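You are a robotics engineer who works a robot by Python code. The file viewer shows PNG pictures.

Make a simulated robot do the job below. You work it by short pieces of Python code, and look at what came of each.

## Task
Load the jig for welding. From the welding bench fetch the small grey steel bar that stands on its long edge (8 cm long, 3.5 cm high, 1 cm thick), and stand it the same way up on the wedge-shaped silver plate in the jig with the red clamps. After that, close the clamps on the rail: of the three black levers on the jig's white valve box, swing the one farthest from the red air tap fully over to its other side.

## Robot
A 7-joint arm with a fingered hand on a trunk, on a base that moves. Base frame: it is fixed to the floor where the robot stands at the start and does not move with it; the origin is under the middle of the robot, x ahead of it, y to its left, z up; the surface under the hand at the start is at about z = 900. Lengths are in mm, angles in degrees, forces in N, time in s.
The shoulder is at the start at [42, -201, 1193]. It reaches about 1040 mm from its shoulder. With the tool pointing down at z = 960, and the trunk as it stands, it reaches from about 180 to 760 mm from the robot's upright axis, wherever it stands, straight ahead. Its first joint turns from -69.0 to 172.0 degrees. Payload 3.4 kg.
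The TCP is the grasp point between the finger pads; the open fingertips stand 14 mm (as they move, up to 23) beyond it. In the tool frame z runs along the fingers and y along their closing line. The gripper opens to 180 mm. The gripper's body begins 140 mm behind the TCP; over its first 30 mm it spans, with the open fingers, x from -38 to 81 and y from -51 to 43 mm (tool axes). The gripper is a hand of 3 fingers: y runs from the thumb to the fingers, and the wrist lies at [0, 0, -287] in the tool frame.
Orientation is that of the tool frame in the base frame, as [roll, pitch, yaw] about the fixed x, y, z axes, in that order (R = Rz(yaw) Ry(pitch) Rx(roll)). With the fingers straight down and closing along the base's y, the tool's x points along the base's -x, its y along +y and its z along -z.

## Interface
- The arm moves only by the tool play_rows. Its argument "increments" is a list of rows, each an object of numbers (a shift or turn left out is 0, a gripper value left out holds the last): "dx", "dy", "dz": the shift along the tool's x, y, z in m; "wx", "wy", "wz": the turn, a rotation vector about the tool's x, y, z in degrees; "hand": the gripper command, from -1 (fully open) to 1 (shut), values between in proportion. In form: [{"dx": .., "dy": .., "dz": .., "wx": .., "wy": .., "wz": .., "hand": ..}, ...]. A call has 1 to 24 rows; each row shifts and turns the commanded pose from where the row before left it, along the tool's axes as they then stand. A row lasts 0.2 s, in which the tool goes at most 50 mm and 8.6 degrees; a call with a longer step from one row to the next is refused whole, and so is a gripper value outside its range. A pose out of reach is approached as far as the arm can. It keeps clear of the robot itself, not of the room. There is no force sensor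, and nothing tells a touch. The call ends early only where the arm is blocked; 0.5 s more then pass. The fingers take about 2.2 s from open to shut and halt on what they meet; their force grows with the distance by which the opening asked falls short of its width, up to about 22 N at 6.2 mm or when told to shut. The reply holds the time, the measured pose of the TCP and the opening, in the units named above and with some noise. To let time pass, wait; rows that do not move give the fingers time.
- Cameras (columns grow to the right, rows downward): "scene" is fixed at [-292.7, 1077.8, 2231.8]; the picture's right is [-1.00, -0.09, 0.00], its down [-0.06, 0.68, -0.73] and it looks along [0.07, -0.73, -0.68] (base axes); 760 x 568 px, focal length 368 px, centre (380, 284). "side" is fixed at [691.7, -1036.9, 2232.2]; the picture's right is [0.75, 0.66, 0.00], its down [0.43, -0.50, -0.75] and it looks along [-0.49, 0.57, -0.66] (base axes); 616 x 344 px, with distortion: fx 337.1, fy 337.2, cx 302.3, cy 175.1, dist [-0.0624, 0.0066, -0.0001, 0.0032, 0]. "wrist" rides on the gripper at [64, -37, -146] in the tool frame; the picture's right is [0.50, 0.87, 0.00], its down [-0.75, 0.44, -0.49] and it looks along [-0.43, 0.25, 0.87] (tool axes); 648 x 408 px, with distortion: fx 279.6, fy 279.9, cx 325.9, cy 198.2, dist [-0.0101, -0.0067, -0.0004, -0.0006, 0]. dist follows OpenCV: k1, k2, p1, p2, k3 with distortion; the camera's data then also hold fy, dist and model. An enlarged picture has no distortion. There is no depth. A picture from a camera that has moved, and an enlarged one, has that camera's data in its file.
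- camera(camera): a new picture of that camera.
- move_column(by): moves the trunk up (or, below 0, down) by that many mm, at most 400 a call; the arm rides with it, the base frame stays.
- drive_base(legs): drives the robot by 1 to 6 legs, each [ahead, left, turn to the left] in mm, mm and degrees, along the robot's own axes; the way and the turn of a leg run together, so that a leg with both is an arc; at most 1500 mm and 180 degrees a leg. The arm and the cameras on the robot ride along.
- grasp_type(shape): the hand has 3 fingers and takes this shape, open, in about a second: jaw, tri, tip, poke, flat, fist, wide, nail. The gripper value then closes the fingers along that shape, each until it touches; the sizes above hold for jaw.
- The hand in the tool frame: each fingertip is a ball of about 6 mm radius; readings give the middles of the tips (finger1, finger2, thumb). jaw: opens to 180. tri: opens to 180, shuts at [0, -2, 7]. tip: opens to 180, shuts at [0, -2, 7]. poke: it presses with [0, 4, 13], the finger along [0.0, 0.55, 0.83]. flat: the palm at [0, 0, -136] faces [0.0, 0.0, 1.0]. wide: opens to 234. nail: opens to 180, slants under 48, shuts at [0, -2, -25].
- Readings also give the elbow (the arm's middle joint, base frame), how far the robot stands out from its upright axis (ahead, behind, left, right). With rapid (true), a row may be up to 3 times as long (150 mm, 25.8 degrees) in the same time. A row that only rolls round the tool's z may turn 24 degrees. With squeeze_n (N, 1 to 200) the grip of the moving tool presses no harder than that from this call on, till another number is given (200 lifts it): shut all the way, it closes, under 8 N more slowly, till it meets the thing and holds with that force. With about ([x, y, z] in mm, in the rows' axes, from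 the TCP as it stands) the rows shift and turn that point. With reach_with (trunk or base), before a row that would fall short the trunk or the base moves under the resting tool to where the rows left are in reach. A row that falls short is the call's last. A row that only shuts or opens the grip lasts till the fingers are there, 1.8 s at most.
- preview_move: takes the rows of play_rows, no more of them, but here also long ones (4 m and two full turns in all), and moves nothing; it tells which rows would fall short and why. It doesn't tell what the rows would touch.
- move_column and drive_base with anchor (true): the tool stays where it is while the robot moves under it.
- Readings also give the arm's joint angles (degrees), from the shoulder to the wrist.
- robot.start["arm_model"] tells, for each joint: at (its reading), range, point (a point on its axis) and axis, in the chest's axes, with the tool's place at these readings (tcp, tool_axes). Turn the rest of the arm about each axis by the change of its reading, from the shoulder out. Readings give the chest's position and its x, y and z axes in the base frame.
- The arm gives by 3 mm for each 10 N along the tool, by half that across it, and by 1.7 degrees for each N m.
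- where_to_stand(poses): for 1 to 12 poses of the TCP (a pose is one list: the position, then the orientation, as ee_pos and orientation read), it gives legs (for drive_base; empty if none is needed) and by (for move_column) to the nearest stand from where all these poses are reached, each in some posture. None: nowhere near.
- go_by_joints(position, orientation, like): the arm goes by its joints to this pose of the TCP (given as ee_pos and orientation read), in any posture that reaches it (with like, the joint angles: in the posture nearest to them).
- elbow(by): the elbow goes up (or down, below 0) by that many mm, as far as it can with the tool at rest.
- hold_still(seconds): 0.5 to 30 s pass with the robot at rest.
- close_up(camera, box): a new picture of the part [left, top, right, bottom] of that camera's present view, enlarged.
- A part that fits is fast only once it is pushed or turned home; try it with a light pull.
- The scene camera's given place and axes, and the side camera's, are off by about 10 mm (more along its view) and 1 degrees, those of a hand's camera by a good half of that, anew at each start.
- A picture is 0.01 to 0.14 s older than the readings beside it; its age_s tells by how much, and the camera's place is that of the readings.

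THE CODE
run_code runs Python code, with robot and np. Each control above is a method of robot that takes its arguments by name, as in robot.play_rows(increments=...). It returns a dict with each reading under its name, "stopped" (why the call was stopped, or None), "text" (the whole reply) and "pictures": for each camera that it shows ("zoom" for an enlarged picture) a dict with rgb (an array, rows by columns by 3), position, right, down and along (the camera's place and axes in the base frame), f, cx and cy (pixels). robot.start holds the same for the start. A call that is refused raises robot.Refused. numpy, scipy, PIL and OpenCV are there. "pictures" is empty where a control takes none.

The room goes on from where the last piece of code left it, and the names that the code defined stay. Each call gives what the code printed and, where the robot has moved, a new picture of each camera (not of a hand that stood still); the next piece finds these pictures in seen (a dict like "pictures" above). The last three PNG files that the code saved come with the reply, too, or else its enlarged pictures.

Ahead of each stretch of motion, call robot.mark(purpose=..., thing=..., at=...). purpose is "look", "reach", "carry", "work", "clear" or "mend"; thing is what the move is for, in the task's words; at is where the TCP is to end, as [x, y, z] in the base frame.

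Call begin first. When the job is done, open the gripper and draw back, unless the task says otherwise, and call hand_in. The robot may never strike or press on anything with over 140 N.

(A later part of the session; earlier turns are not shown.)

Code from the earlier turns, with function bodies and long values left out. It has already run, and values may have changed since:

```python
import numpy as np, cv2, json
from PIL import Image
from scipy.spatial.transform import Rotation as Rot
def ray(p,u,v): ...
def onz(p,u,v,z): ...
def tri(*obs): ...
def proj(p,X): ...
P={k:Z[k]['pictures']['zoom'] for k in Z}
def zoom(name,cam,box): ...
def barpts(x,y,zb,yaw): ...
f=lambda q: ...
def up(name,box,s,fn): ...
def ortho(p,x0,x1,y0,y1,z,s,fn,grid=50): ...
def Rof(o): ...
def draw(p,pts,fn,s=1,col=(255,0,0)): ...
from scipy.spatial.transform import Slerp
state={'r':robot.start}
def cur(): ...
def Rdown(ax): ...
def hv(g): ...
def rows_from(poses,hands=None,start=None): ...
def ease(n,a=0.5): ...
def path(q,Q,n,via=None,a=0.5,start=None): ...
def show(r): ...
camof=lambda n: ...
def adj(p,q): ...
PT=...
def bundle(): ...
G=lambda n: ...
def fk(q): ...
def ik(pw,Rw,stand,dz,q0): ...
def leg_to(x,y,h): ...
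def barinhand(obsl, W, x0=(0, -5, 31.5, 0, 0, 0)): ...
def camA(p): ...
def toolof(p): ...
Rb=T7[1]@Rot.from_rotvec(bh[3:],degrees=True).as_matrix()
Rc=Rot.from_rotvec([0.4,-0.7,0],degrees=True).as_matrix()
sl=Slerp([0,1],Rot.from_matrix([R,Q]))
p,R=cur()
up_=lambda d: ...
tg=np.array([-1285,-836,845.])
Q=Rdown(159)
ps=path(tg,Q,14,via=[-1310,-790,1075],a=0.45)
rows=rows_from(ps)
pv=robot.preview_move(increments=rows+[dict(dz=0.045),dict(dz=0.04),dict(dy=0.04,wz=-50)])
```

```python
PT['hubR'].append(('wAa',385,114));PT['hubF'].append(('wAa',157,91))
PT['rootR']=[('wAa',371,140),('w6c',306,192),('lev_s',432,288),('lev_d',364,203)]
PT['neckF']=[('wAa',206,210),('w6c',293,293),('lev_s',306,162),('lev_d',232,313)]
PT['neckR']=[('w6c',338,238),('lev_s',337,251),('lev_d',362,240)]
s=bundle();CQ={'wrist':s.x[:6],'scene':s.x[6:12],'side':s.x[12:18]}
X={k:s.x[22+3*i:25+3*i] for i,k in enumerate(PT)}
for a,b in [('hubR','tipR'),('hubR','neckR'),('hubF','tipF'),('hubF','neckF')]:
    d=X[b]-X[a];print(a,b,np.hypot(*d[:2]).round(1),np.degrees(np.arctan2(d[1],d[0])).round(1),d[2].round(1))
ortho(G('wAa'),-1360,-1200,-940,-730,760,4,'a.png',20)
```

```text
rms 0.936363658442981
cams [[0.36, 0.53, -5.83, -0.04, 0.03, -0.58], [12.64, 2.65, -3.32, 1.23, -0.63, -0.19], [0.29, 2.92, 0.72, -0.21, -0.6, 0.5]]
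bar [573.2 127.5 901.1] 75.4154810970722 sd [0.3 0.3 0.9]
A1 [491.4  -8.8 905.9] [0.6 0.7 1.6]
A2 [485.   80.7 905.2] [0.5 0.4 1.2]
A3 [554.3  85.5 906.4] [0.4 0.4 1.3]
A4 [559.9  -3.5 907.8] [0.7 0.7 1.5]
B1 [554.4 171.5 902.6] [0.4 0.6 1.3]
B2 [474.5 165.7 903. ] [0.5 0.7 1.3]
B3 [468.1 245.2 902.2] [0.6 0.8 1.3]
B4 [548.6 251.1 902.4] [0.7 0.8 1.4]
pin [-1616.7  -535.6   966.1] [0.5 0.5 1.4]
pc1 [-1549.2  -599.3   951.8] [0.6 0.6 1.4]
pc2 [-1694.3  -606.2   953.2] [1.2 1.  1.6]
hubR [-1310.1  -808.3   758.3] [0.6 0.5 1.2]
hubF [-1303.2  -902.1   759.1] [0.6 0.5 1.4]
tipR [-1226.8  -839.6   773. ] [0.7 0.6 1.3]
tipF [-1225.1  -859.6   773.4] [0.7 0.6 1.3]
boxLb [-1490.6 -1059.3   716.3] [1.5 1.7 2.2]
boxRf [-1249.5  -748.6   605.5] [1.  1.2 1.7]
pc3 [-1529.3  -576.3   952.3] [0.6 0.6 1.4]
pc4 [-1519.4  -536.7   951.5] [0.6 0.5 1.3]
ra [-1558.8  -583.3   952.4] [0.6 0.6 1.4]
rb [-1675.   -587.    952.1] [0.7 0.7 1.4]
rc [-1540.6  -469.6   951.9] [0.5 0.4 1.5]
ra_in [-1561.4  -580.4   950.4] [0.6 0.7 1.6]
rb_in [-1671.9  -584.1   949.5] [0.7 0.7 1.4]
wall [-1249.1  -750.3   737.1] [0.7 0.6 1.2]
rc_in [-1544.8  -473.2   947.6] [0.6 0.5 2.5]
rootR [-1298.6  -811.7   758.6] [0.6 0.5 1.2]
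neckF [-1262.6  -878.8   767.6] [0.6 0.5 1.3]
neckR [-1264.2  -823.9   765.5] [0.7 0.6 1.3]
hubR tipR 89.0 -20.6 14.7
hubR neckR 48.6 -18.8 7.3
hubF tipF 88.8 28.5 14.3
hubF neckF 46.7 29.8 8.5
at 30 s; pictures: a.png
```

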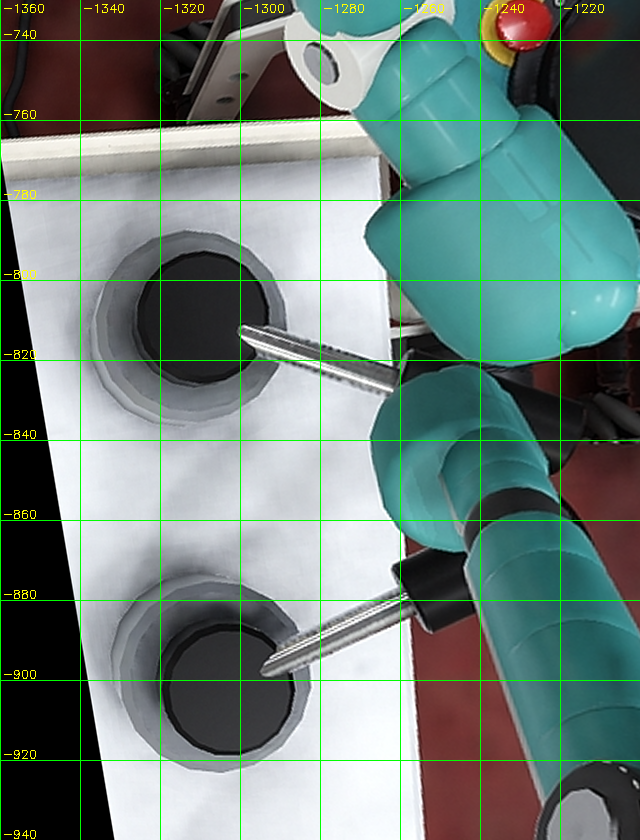

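```python
HUB=np.array([-1309.7,-809.0])
def lp(phi,gap=0,rad=37,z=769.5):
    a=np.radians(phi);e=np.array([np.cos(a),np.sin(a)]);n=np.array([-e[1],e[0]])
    return np.r_[HUB+rad*e-(13+gap)*n,z],Rdown(phi+180)
tg,Q=lp(-20.5,4);print(tg)
robot.mark(purpose='reach',thing='black lever farthest from the red air tap',at=tg.round(1).tolist())
ps=path(tg,Q,6,via=[tg[0],tg[1],820],a=0.8)
r=show(robot.play_rows(increments=rows_from(ps)))
WB=cur()
zoom('wBa','wrist',[200,80,470,280])
zoom('lB_s','scene',[545,250,590,284])
zoom('lB_d','side',[62,180,112,212])
```

```text
[-1281.   -837.9   769.5]
clock: 31.4
ee_pos: [-1282.1, -838.7, 768.1]
orientation: [179.8, 0.0, 159.3]
finger_gap: 0.1
shape: poke
fingertips: [[14.1, 8.3, -46.4], [-14.8, 8.4, -46.9], [-0.1, 0.7, 7.4]]
joint angles: [87.2, -5.9, -104.1, 88.8, -96.8, 76.8, 29.9]
elbow: [-1366.2, -507.8, 1143.9]
joints allow a turn about the tool's z of: [140.0, -200.0]
trunk travel left (down, up): [-300.0, 242.0]
robot x, y, heading: [-950.2, -621.5, -177.0]
stands out: [493.0, 285.0, 269.0, 270.0]
chest position: [-970.1, -615.8, 1198.1]
chest axes: [[-0.9961, -0.0502, -0.0719], [0.0503, -0.9987, 0.0008], [-0.0719, -0.0028, 0.9974]]
at 31 s; pictures: scene, wrist, side, 075_zoom.png, 076_zoom.png, 077_zoom.png
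```

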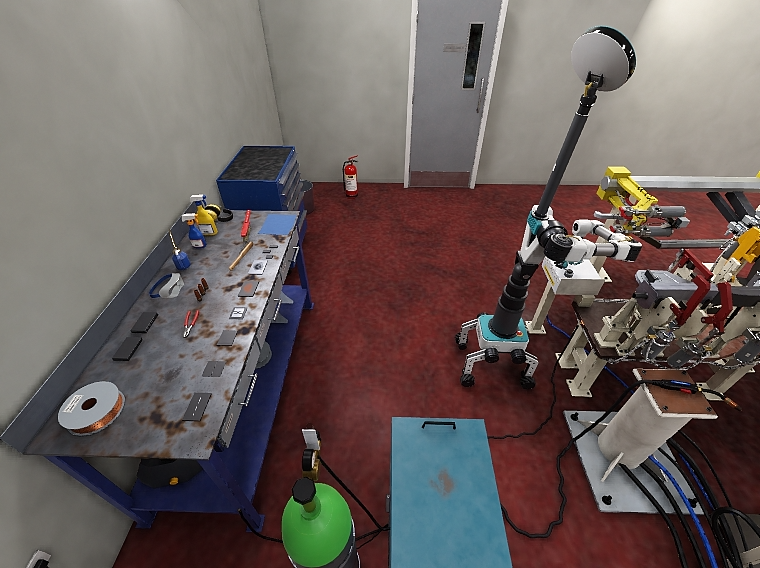

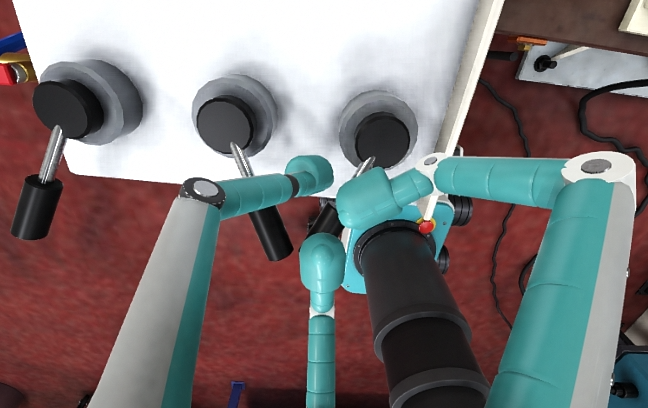

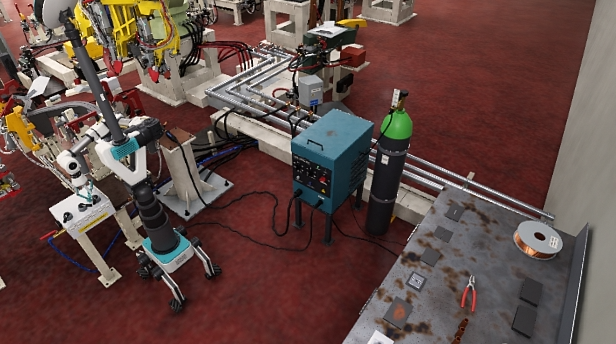

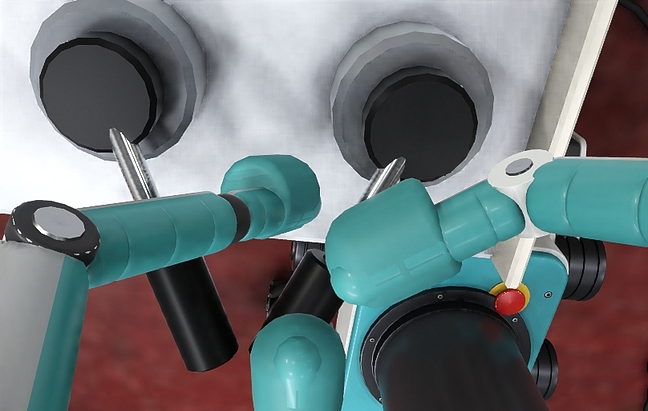

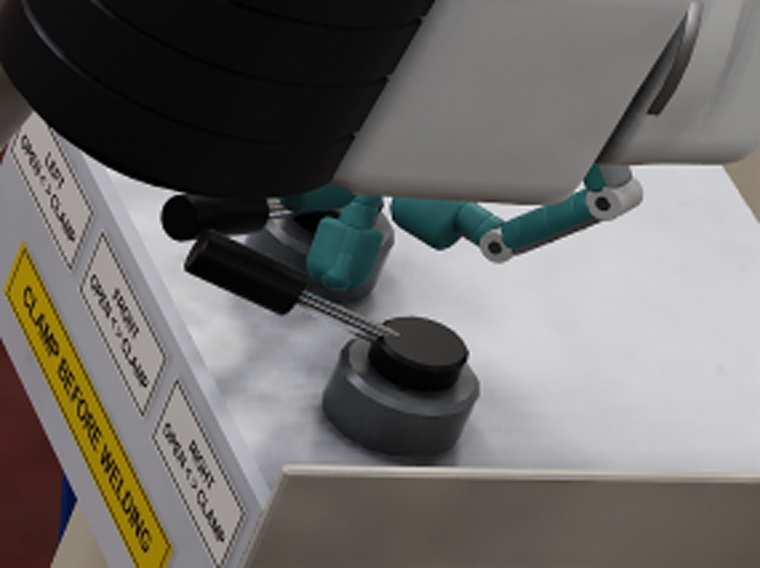

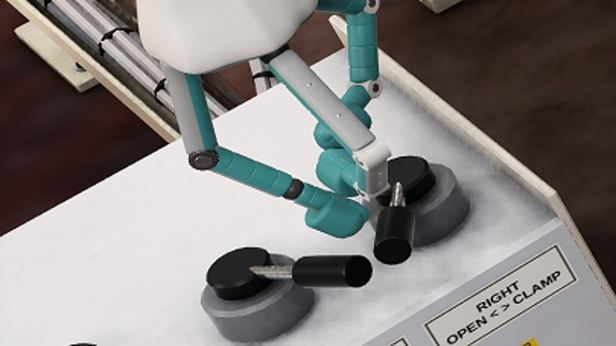

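```python
print('ball',tri((G('lB_s'),341,276),(G('lB_d'),359,213),(G('wBa'),300,203)))
print('neck',tri((G('lB_s'),298,292),(G('lB_d'),397,213)),'root',tri((G('lB_s'),390,333),(G('lB_d'),399,187),(G('wBa'),401,162)))
tipw=WB[0]+WB[1]@np.array(state['r']['fingertips'][2]);print(tipw,proj(G('lB_s'),tipw),proj(G('lB_d'),tipw),proj(G('wBa'),tipw))
def lp(phi,gap=0,rad=37,z=768.5):
    a=np.radians(phi);e=np.array([np.cos(a),np.sin(a)]);n=np.array([-e[1],e[0]])
    return np.r_[HUB+rad*e-(10.7+gap)*n,z],Rdown(phi+180)
ps=[lp(-20.5,3.5),lp(-20,0)]+[lp(a,-1.5*min(1,(i+1)/4)) for i,a in enumerate(np.linspace(-20,28.5,12)[1:])]+[lp(28.5,-2.5)]
rows=rows_from(ps);print(robot.preview_move(increments=rows)['text'])
```

```text
ball (array([-1284.6,  -839.2,   764.7]), [0.4, 1.5, 1.3])
neck (array([-1262.8,  -823.4,   768. ]), [0.0, 0.0]) root (array([-1299.1,  -812.2,   757.5]), [1.5, 0.9, 1.3])
[-1281.7  -838.1   760.7] [[330.8 286.2]] [[363.4 220.4]] [[306. 208.]]
every row is in reach
fingertips at the last pose, as now bent (base frame): [[-1291.0, -798.0, 815.0], [-1266.0, -785.0, 815.0], [-1275.0, -798.0, 761.0]]
at 31 s; pictures: scene, wrist, side
```

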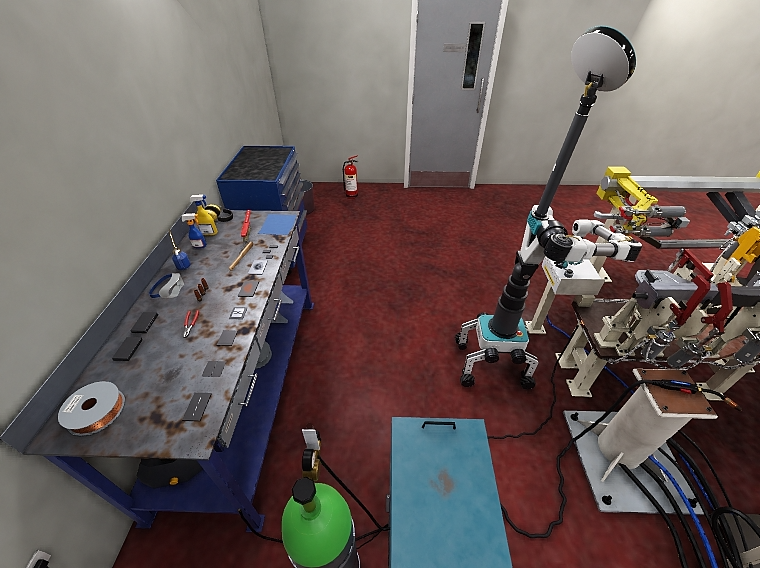

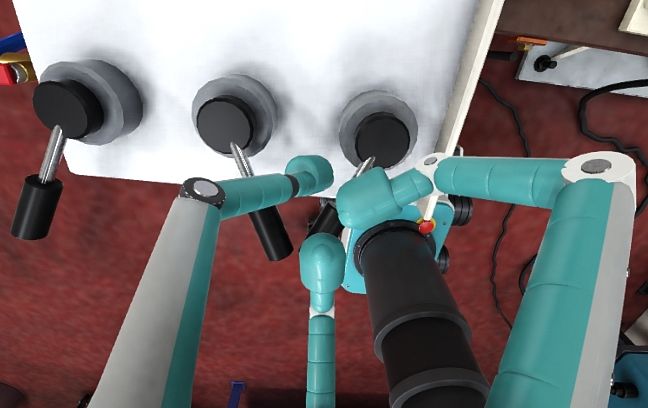

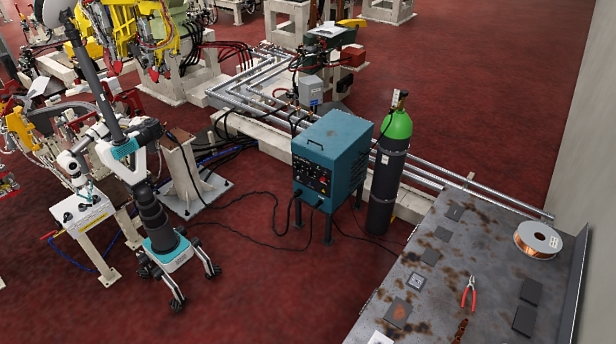

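```python
kw=dict(rad=38,z=765.5)
ps=[lp(-20.5,3.5,**kw),lp(-20,0,**kw)]+[lp(a,-1.5*min(1,(i+1)/4),**kw) for i,a in enumerate(np.linspace(-20,28.5,12)[1:])]+[lp(28.5,-2.5,**kw)]
robot.mark(purpose='work',thing='black lever farthest from the red air tap',at=ps[-1][0].round(1).tolist())
print(ps[-1][0])
r=show(robot.play_rows(increments=rows_from(ps)))
WC=cur()
zoom('wCa','wrist',[200,80,470,280])
zoom('lC_s','scene',[545,250,590,284])
zoom('lC_d','side',[62,180,112,212])
```

```text
[-1272.4  -798.1   765.5]
clock: 34.7
ee_pos: [-1272.0, -800.1, 767.5]
orientation: [-179.9, -0.3, -151.4]
finger_gap: 0.1
shape: poke
fingertips: [[14.1, 8.3, -46.4], [-14.8, 8.4, -46.9], [0.8, 0.4, 7.1]]
joint angles: [89.3, -1.2, -106.7, 97.0, -97.3, 74.1, -15.7]
elbow: [-1375.6, -475.0, 1158.3]
joints allow a turn about the tool's z of: [190.0, -150.0]
trunk travel left (down, up): [-300.0, 242.0]
robot x, y, heading: [-950.2, -621.5, -177.0]
stands out: [489.0, 285.0, 269.0, 270.0]
chest position: [-969.7, -616.1, 1198.1]
chest axes: [[-0.9962, -0.0502, -0.0716], [0.0503, -0.9987, 0.0005], [-0.0715, -0.0031, 0.9974]]
at 35 s; pictures: scene, wrist, side, 082_zoom.png, 083_zoom.png, 084_zoom.png
```

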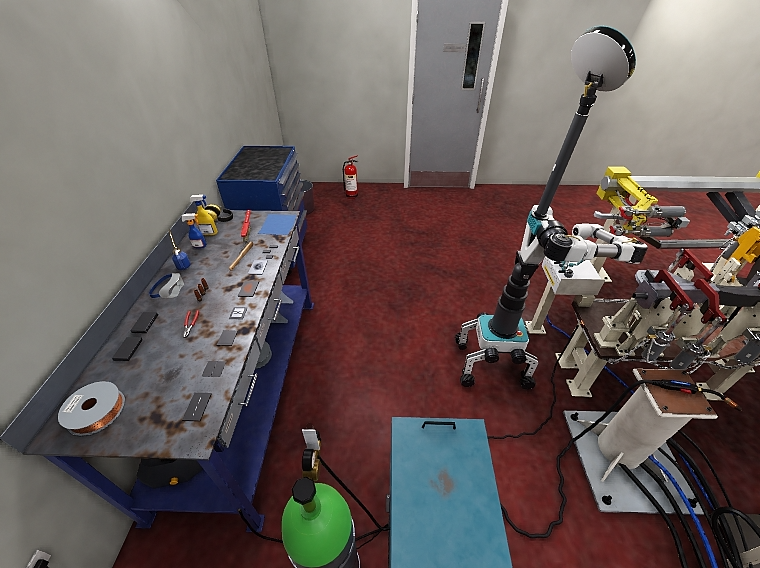

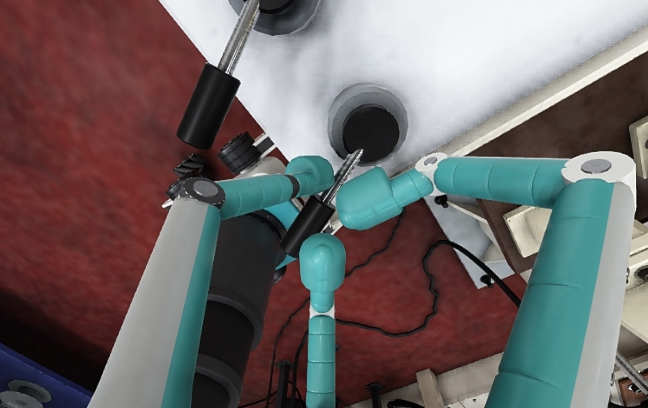

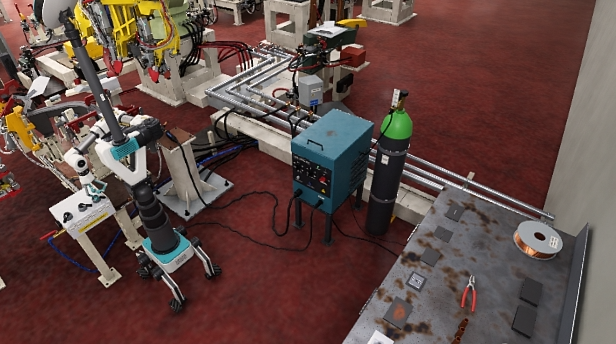

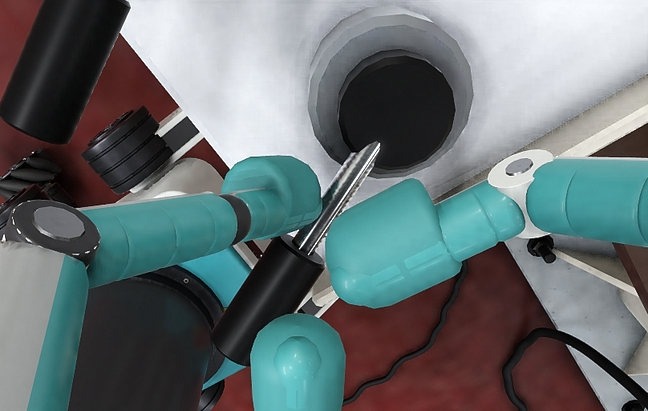

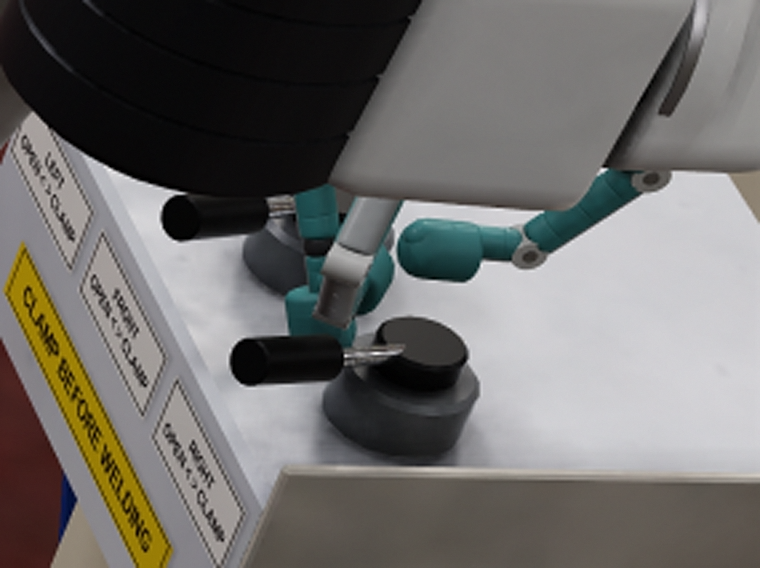

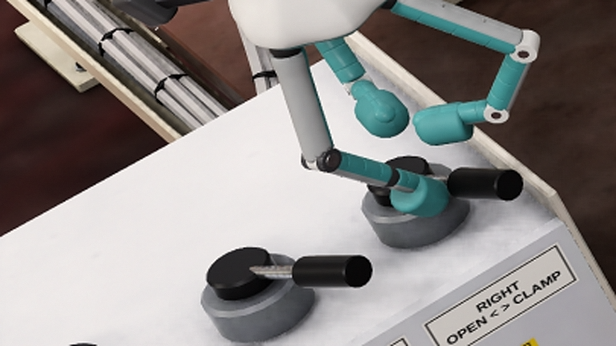

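```python
tR=tri((G('lC_s'),247,361),(G('lC_d'),509,185));tF=tri((G('lC_s'),177,217),(G('lC_d'),358,271))
hR=tri((G('lC_s'),426,341),(G('lC_d'),404,176));hF=X['hubF']
print(tR,tF,hR)
for n,t,h in [('R',tR[0],X['hubR']),('F',tF[0],hF)]:
    d=t-h;print(n,np.hypot(*d[:2]),np.degrees(np.arctan2(d[1],d[0])))
zoom('clC_s','scene',[625,245,745,335])
ortho(G('wCa'),-1360,-1200,-900,-730,764,4,'a.png',20)
Image.fromarray(P['clC_s']['rgb']).save('b.png')
```

```text
(array([-1228.1,  -770.6,   773.6]), [0.1, 0.1]) (array([-1223.8,  -859.6,   774.3]), [0.0, 0.0]) (array([-1308. ,  -806. ,   758.5]), [2.4, 2.4])
R 90.29357990583759 24.67447365859904
F 90.02823440974146 28.10349708582649
at 35 s; pictures: a.png, b.png
```

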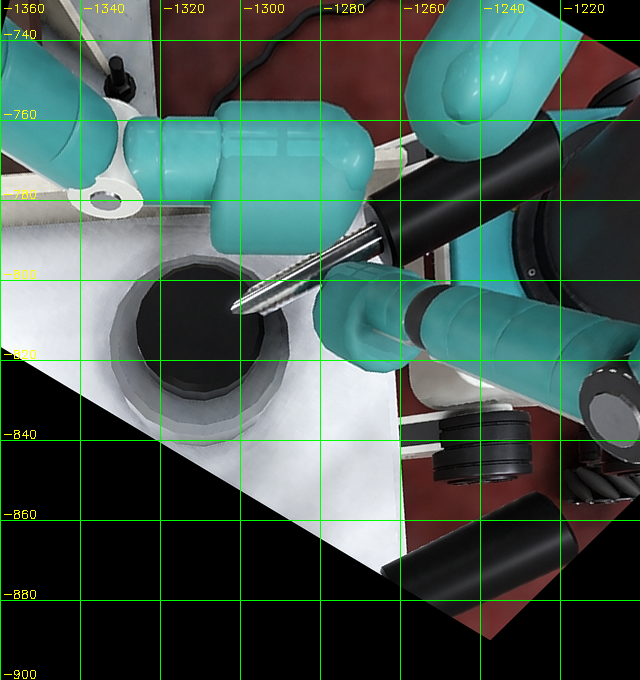

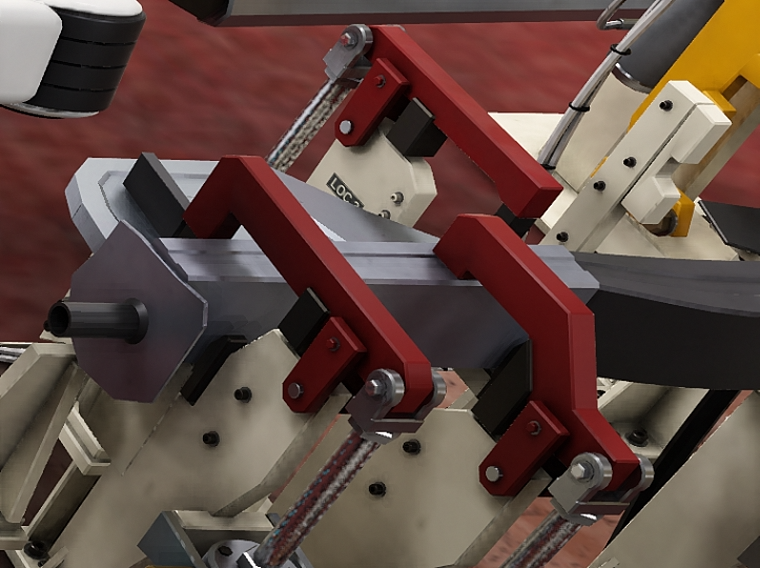

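```python
p,R=cur()
ps=[]
for a in (2.5,5.0,7.0):
    Rz=Rot.from_euler('z',a,degrees=True).as_matrix();h=np.r_[HUB,0]
    ps.append((h+Rz@(p-h),Rot.from_euler('z',a*0.4,degrees=True).as_matrix()@R))
robot.mark(purpose='work',thing='black lever farthest from the red air tap',at=ps[-1][0].round(1).tolist())
print(ps[-1][0])
r=show(robot.play_rows(increments=rows_from(ps)))
zoom('wDa','wrist',[200,80,470,280])
zoom('lD_s','scene',[545,250,590,284])
zoom('lD_d','side',[62,180,112,212])
```

```text
[-1273.4  -795.6   767.5]
clock: 35.9
ee_pos: [-1273.3, -795.6, 767.8]
orientation: [-179.8, -0.1, -148.5]
finger_gap: 0.1
shape: poke
fingertips: [[14.1, 8.3, -46.4], [-14.8, 8.4, -46.9], [0.0, -0.8, 8.1]]
joint angles: [89.4, -0.6, -106.8, 97.2, -96.9, 73.9, -19.2]
elbow: [-1374.8, -471.0, 1158.6]
joints allow a turn about the tool's z of: [210.0, -150.0]
trunk travel left (down, up): [-300.0, 242.0]
robot x, y, heading: [-950.2, -621.5, -177.0]
stands out: [491.0, 285.0, 269.0, 270.0]
chest position: [-969.6, -616.1, 1198.1]
chest axes: [[-0.9962, -0.0503, -0.0715], [0.0503, -0.9987, 0.0005], [-0.0715, -0.0031, 0.9974]]
at 36 s; pictures: scene, wrist, side, 088_zoom.png, 089_zoom.png, 090_zoom.png
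```

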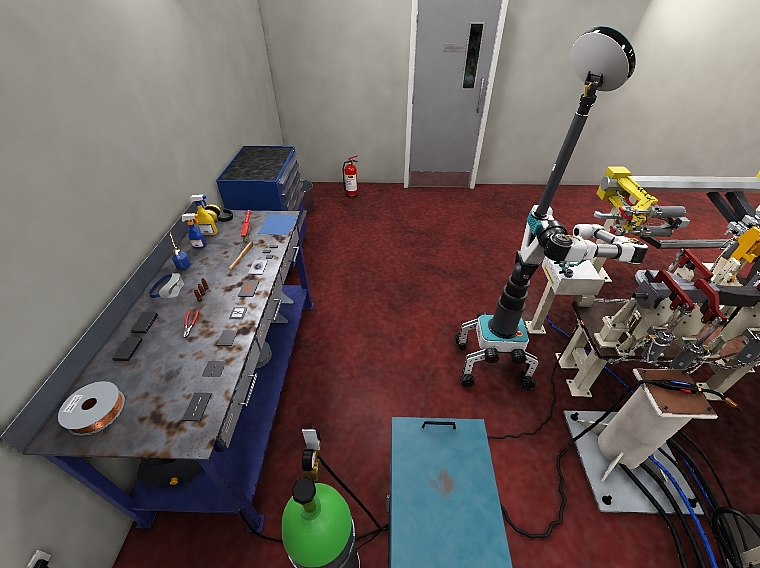

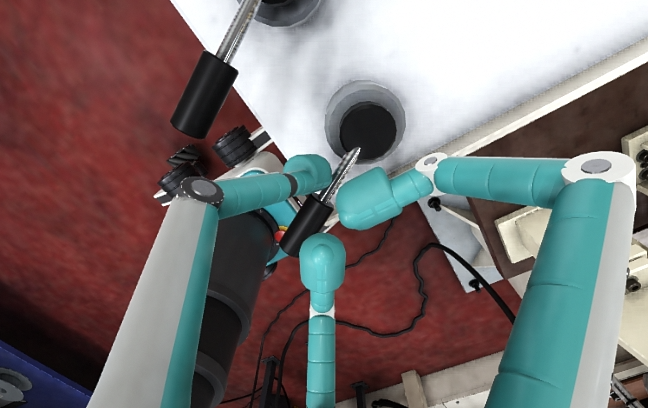

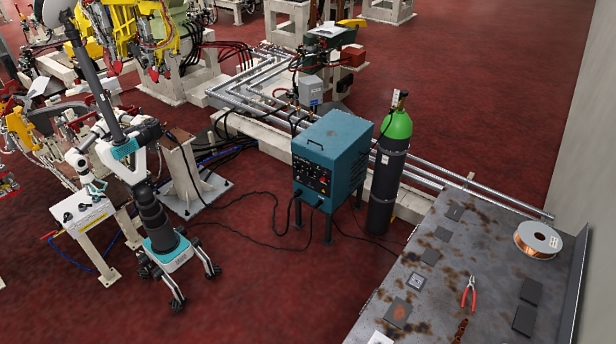

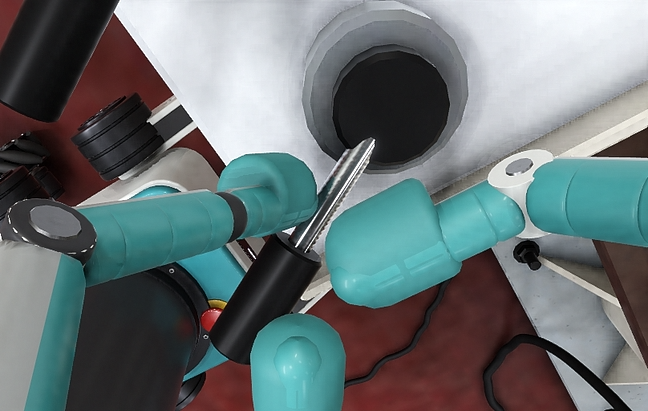

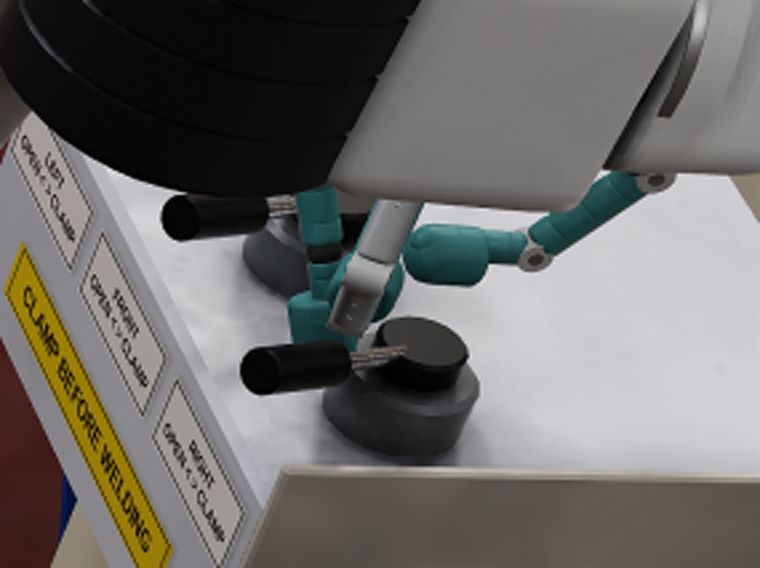

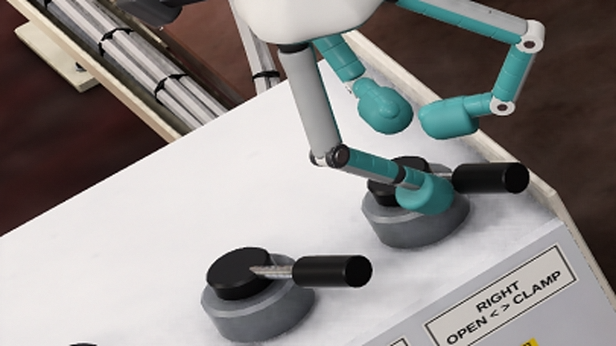

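```python
tR=tri((G('lD_s'),258,370),(G('lD_d'),516,178));print(tR)
d=tR[0]-X['hubR'];print(np.hypot(*d[:2]),np.degrees(np.arctan2(d[1],d[0])))
t0=tri((G('lB_s'),199,252),(G('lB_d'),395,251));d=t0[0]-X['hubR'];print('start',t0,np.degrees(np.arctan2(d[1],d[0])))
print('R tip - F tip',tR[0]-tF[0],'hubs',X['hubR']-X['hubF'])
```

```text
(array([-1230.8,  -765.2,   773.7]), [0.2, 0.2])
90.30146842636879 28.480211027317853
start (array([-1226.9,  -838.6,   772.8]), [0.7, 0.7]) -19.99987657548697
R tip - F tip [-7.  94.5 -0.6] hubs [-7.  93.8 -0.8]
at 36 s; pictures: none, as the robot has not moved
```

```python
p,R=cur();n=R[:,1].copy();n[2]=0
ps=[(p-5*n+[0,0,1],R),(p-9*n+[0,0,12],R),(p-11*n+[0,0,38],R)]
ps+=path([-1262,-800,950],R,5,a=0.3,start=ps[-1])
robot.mark(purpose='clear',thing='black lever farthest from the red air tap',at=[-1262,-800,950])
r=show(robot.play_rows(increments=rows_from(ps)))
r=show(robot.grasp_type(shape='jaw'))
zoom('lE_d','side',[45,180,115,230])
zoom('pE_d','side',[82,108,146,148])
zoom('pE_s','scene',[625,255,705,315])
```

```text
clock: 38.1
ee_pos: [-1263.1, -798.1, 948.5]
orientation: [-180.0, 0.0, -148.7]
finger_gap: 0.1
shape: poke
fingertips: [[14.1, 8.3, -46.4], [-14.8, 8.4, -46.9], [0.4, -0.4, 7.6]]
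joint angles: [102.8, 0.7, -91.9, 101.7, -81.8, 86.6, -17.8]
elbow: [-1373.2, -463.5, 1255.1]
joints allow a turn about the tool's z of: [250.0, -150.0]
trunk travel left (down, up): [-300.0, 242.0]
robot x, y, heading: [-950.1, -621.5, -177.0]
stands out: [492.0, 285.0, 269.0, 270.0]
chest position: [-970.1, -615.2, 1198.1]
chest axes: [[-0.9961, -0.0503, -0.0719], [0.0503, -0.9987, 0.0013], [-0.0719, -0.0024, 0.9974]]
clock: 39.0
ee_pos: [-1263.1, -798.3, 948.3]
orientation: [-180.0, 0.0, -148.7]
finger_gap: 176.1
shape: jaw
fingertips: [[79.9, 46.3, 7.4], [-79.0, 45.8, 7.9], [0.9, -95.9, 6.8]]
joint angles: [102.8, 0.6, -91.9, 101.7, -81.8, 86.6, -17.8]
elbow: [-1373.1, -462.2, 1252.9]
trunk travel left (down, up): [-300.0, 242.0]
robot x, y, heading: [-950.2, -621.5, -177.0]
stands out: [492.0, 285.0, 269.0, 270.0]
chest position: [-970.0, -615.3, 1198.1]
chest axes: [[-0.9962, -0.0503, -0.0718], [0.0503, -0.9987, 0.0012], [-0.0718, -0.0024, 0.9974]]
at 39 s; pictures: scene, wrist, side, 094_zoom.png, 095_zoom.png, 096_zoom.png
```

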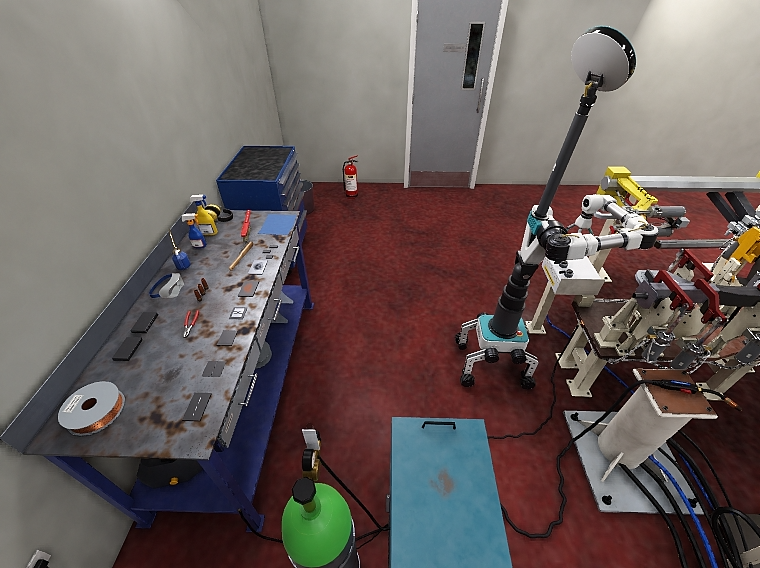

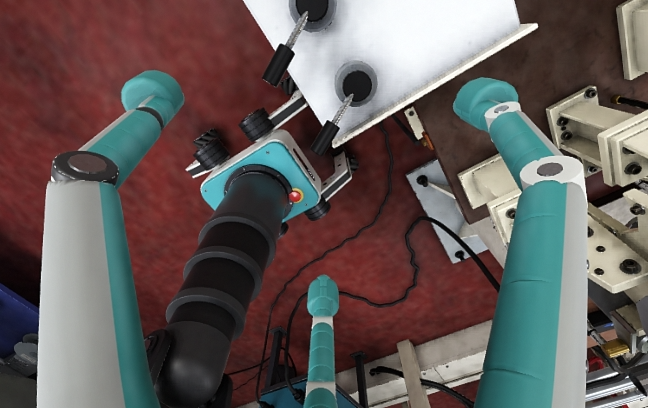

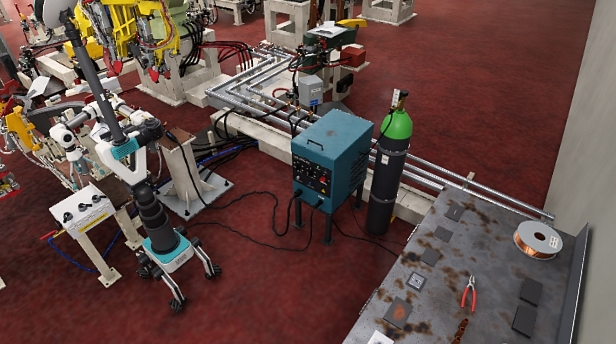

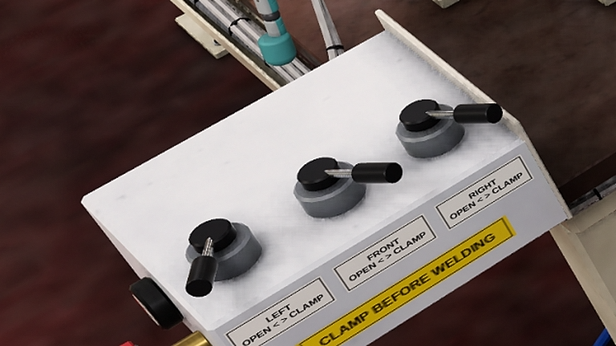

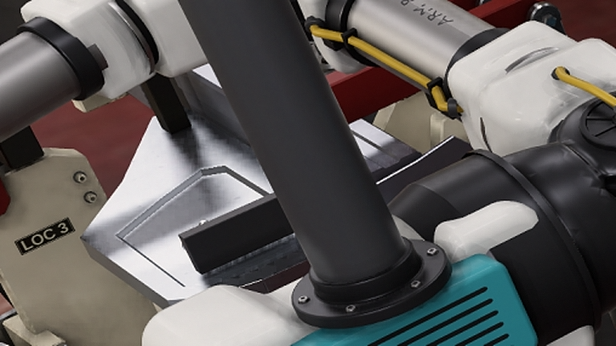

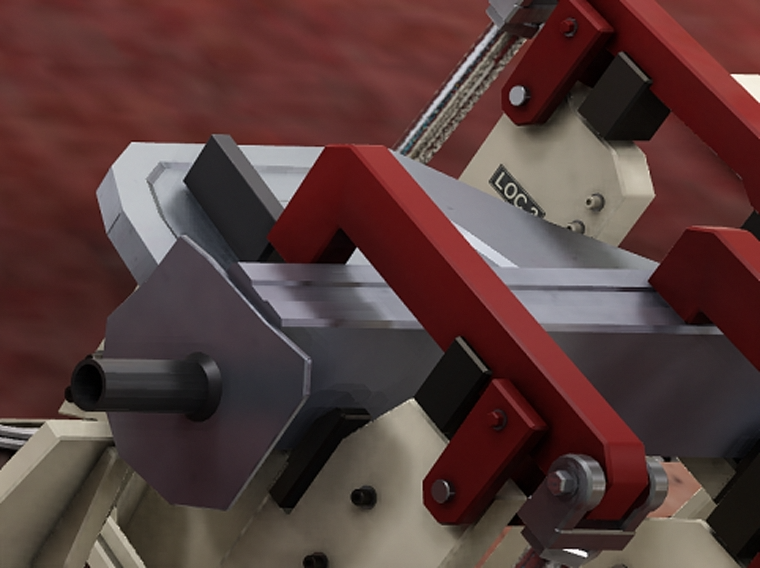

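```python
print('bar top corner now',tri((G('pE_s'),229,135),(G('pE_d'),180,234)),' before',onz(G('p9_d'),216,233,984.5),onz(G('pE_d'),180,234,984.5))
print('bar foot corner',tri((G('pE_s'),184,180),(G('pE_d'),202,274)))
t=onz(G('lE_d'),493,113,773.7);d=t-X['hubR'];print('R',np.degrees(np.arctan2(d[1],d[0])))
t=onz(G('lE_d'),393,173,774.3);d=t-X['hubF'];print('F',np.degrees(np.arctan2(d[1],d[0])))
zoom('bench_s','scene',[150,270,290,400])
```

```text
bar top corner now (array([-1572.1,  -565.1,   987.9]), [0.2, 0.2])  before [-1576.9  -565.    984.5] [-1578.6  -563.8   984.5]
bar foot corner (array([-1563.7,  -565.8,   953.5]), [0.1, 0.1])
R 28.498508691174603
F 27.69433737186792
at 39 s; pictures: 098_zoom.png
```

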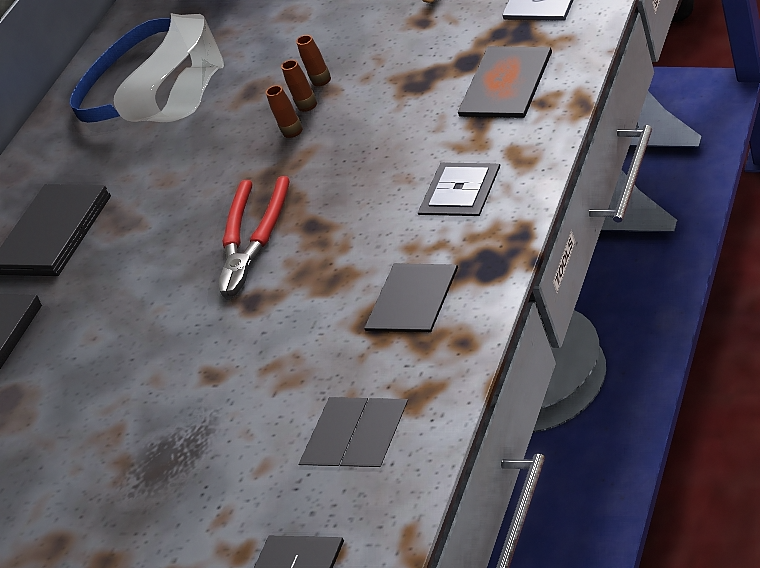

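Request:
hand_in()

```text
Handed in.
```

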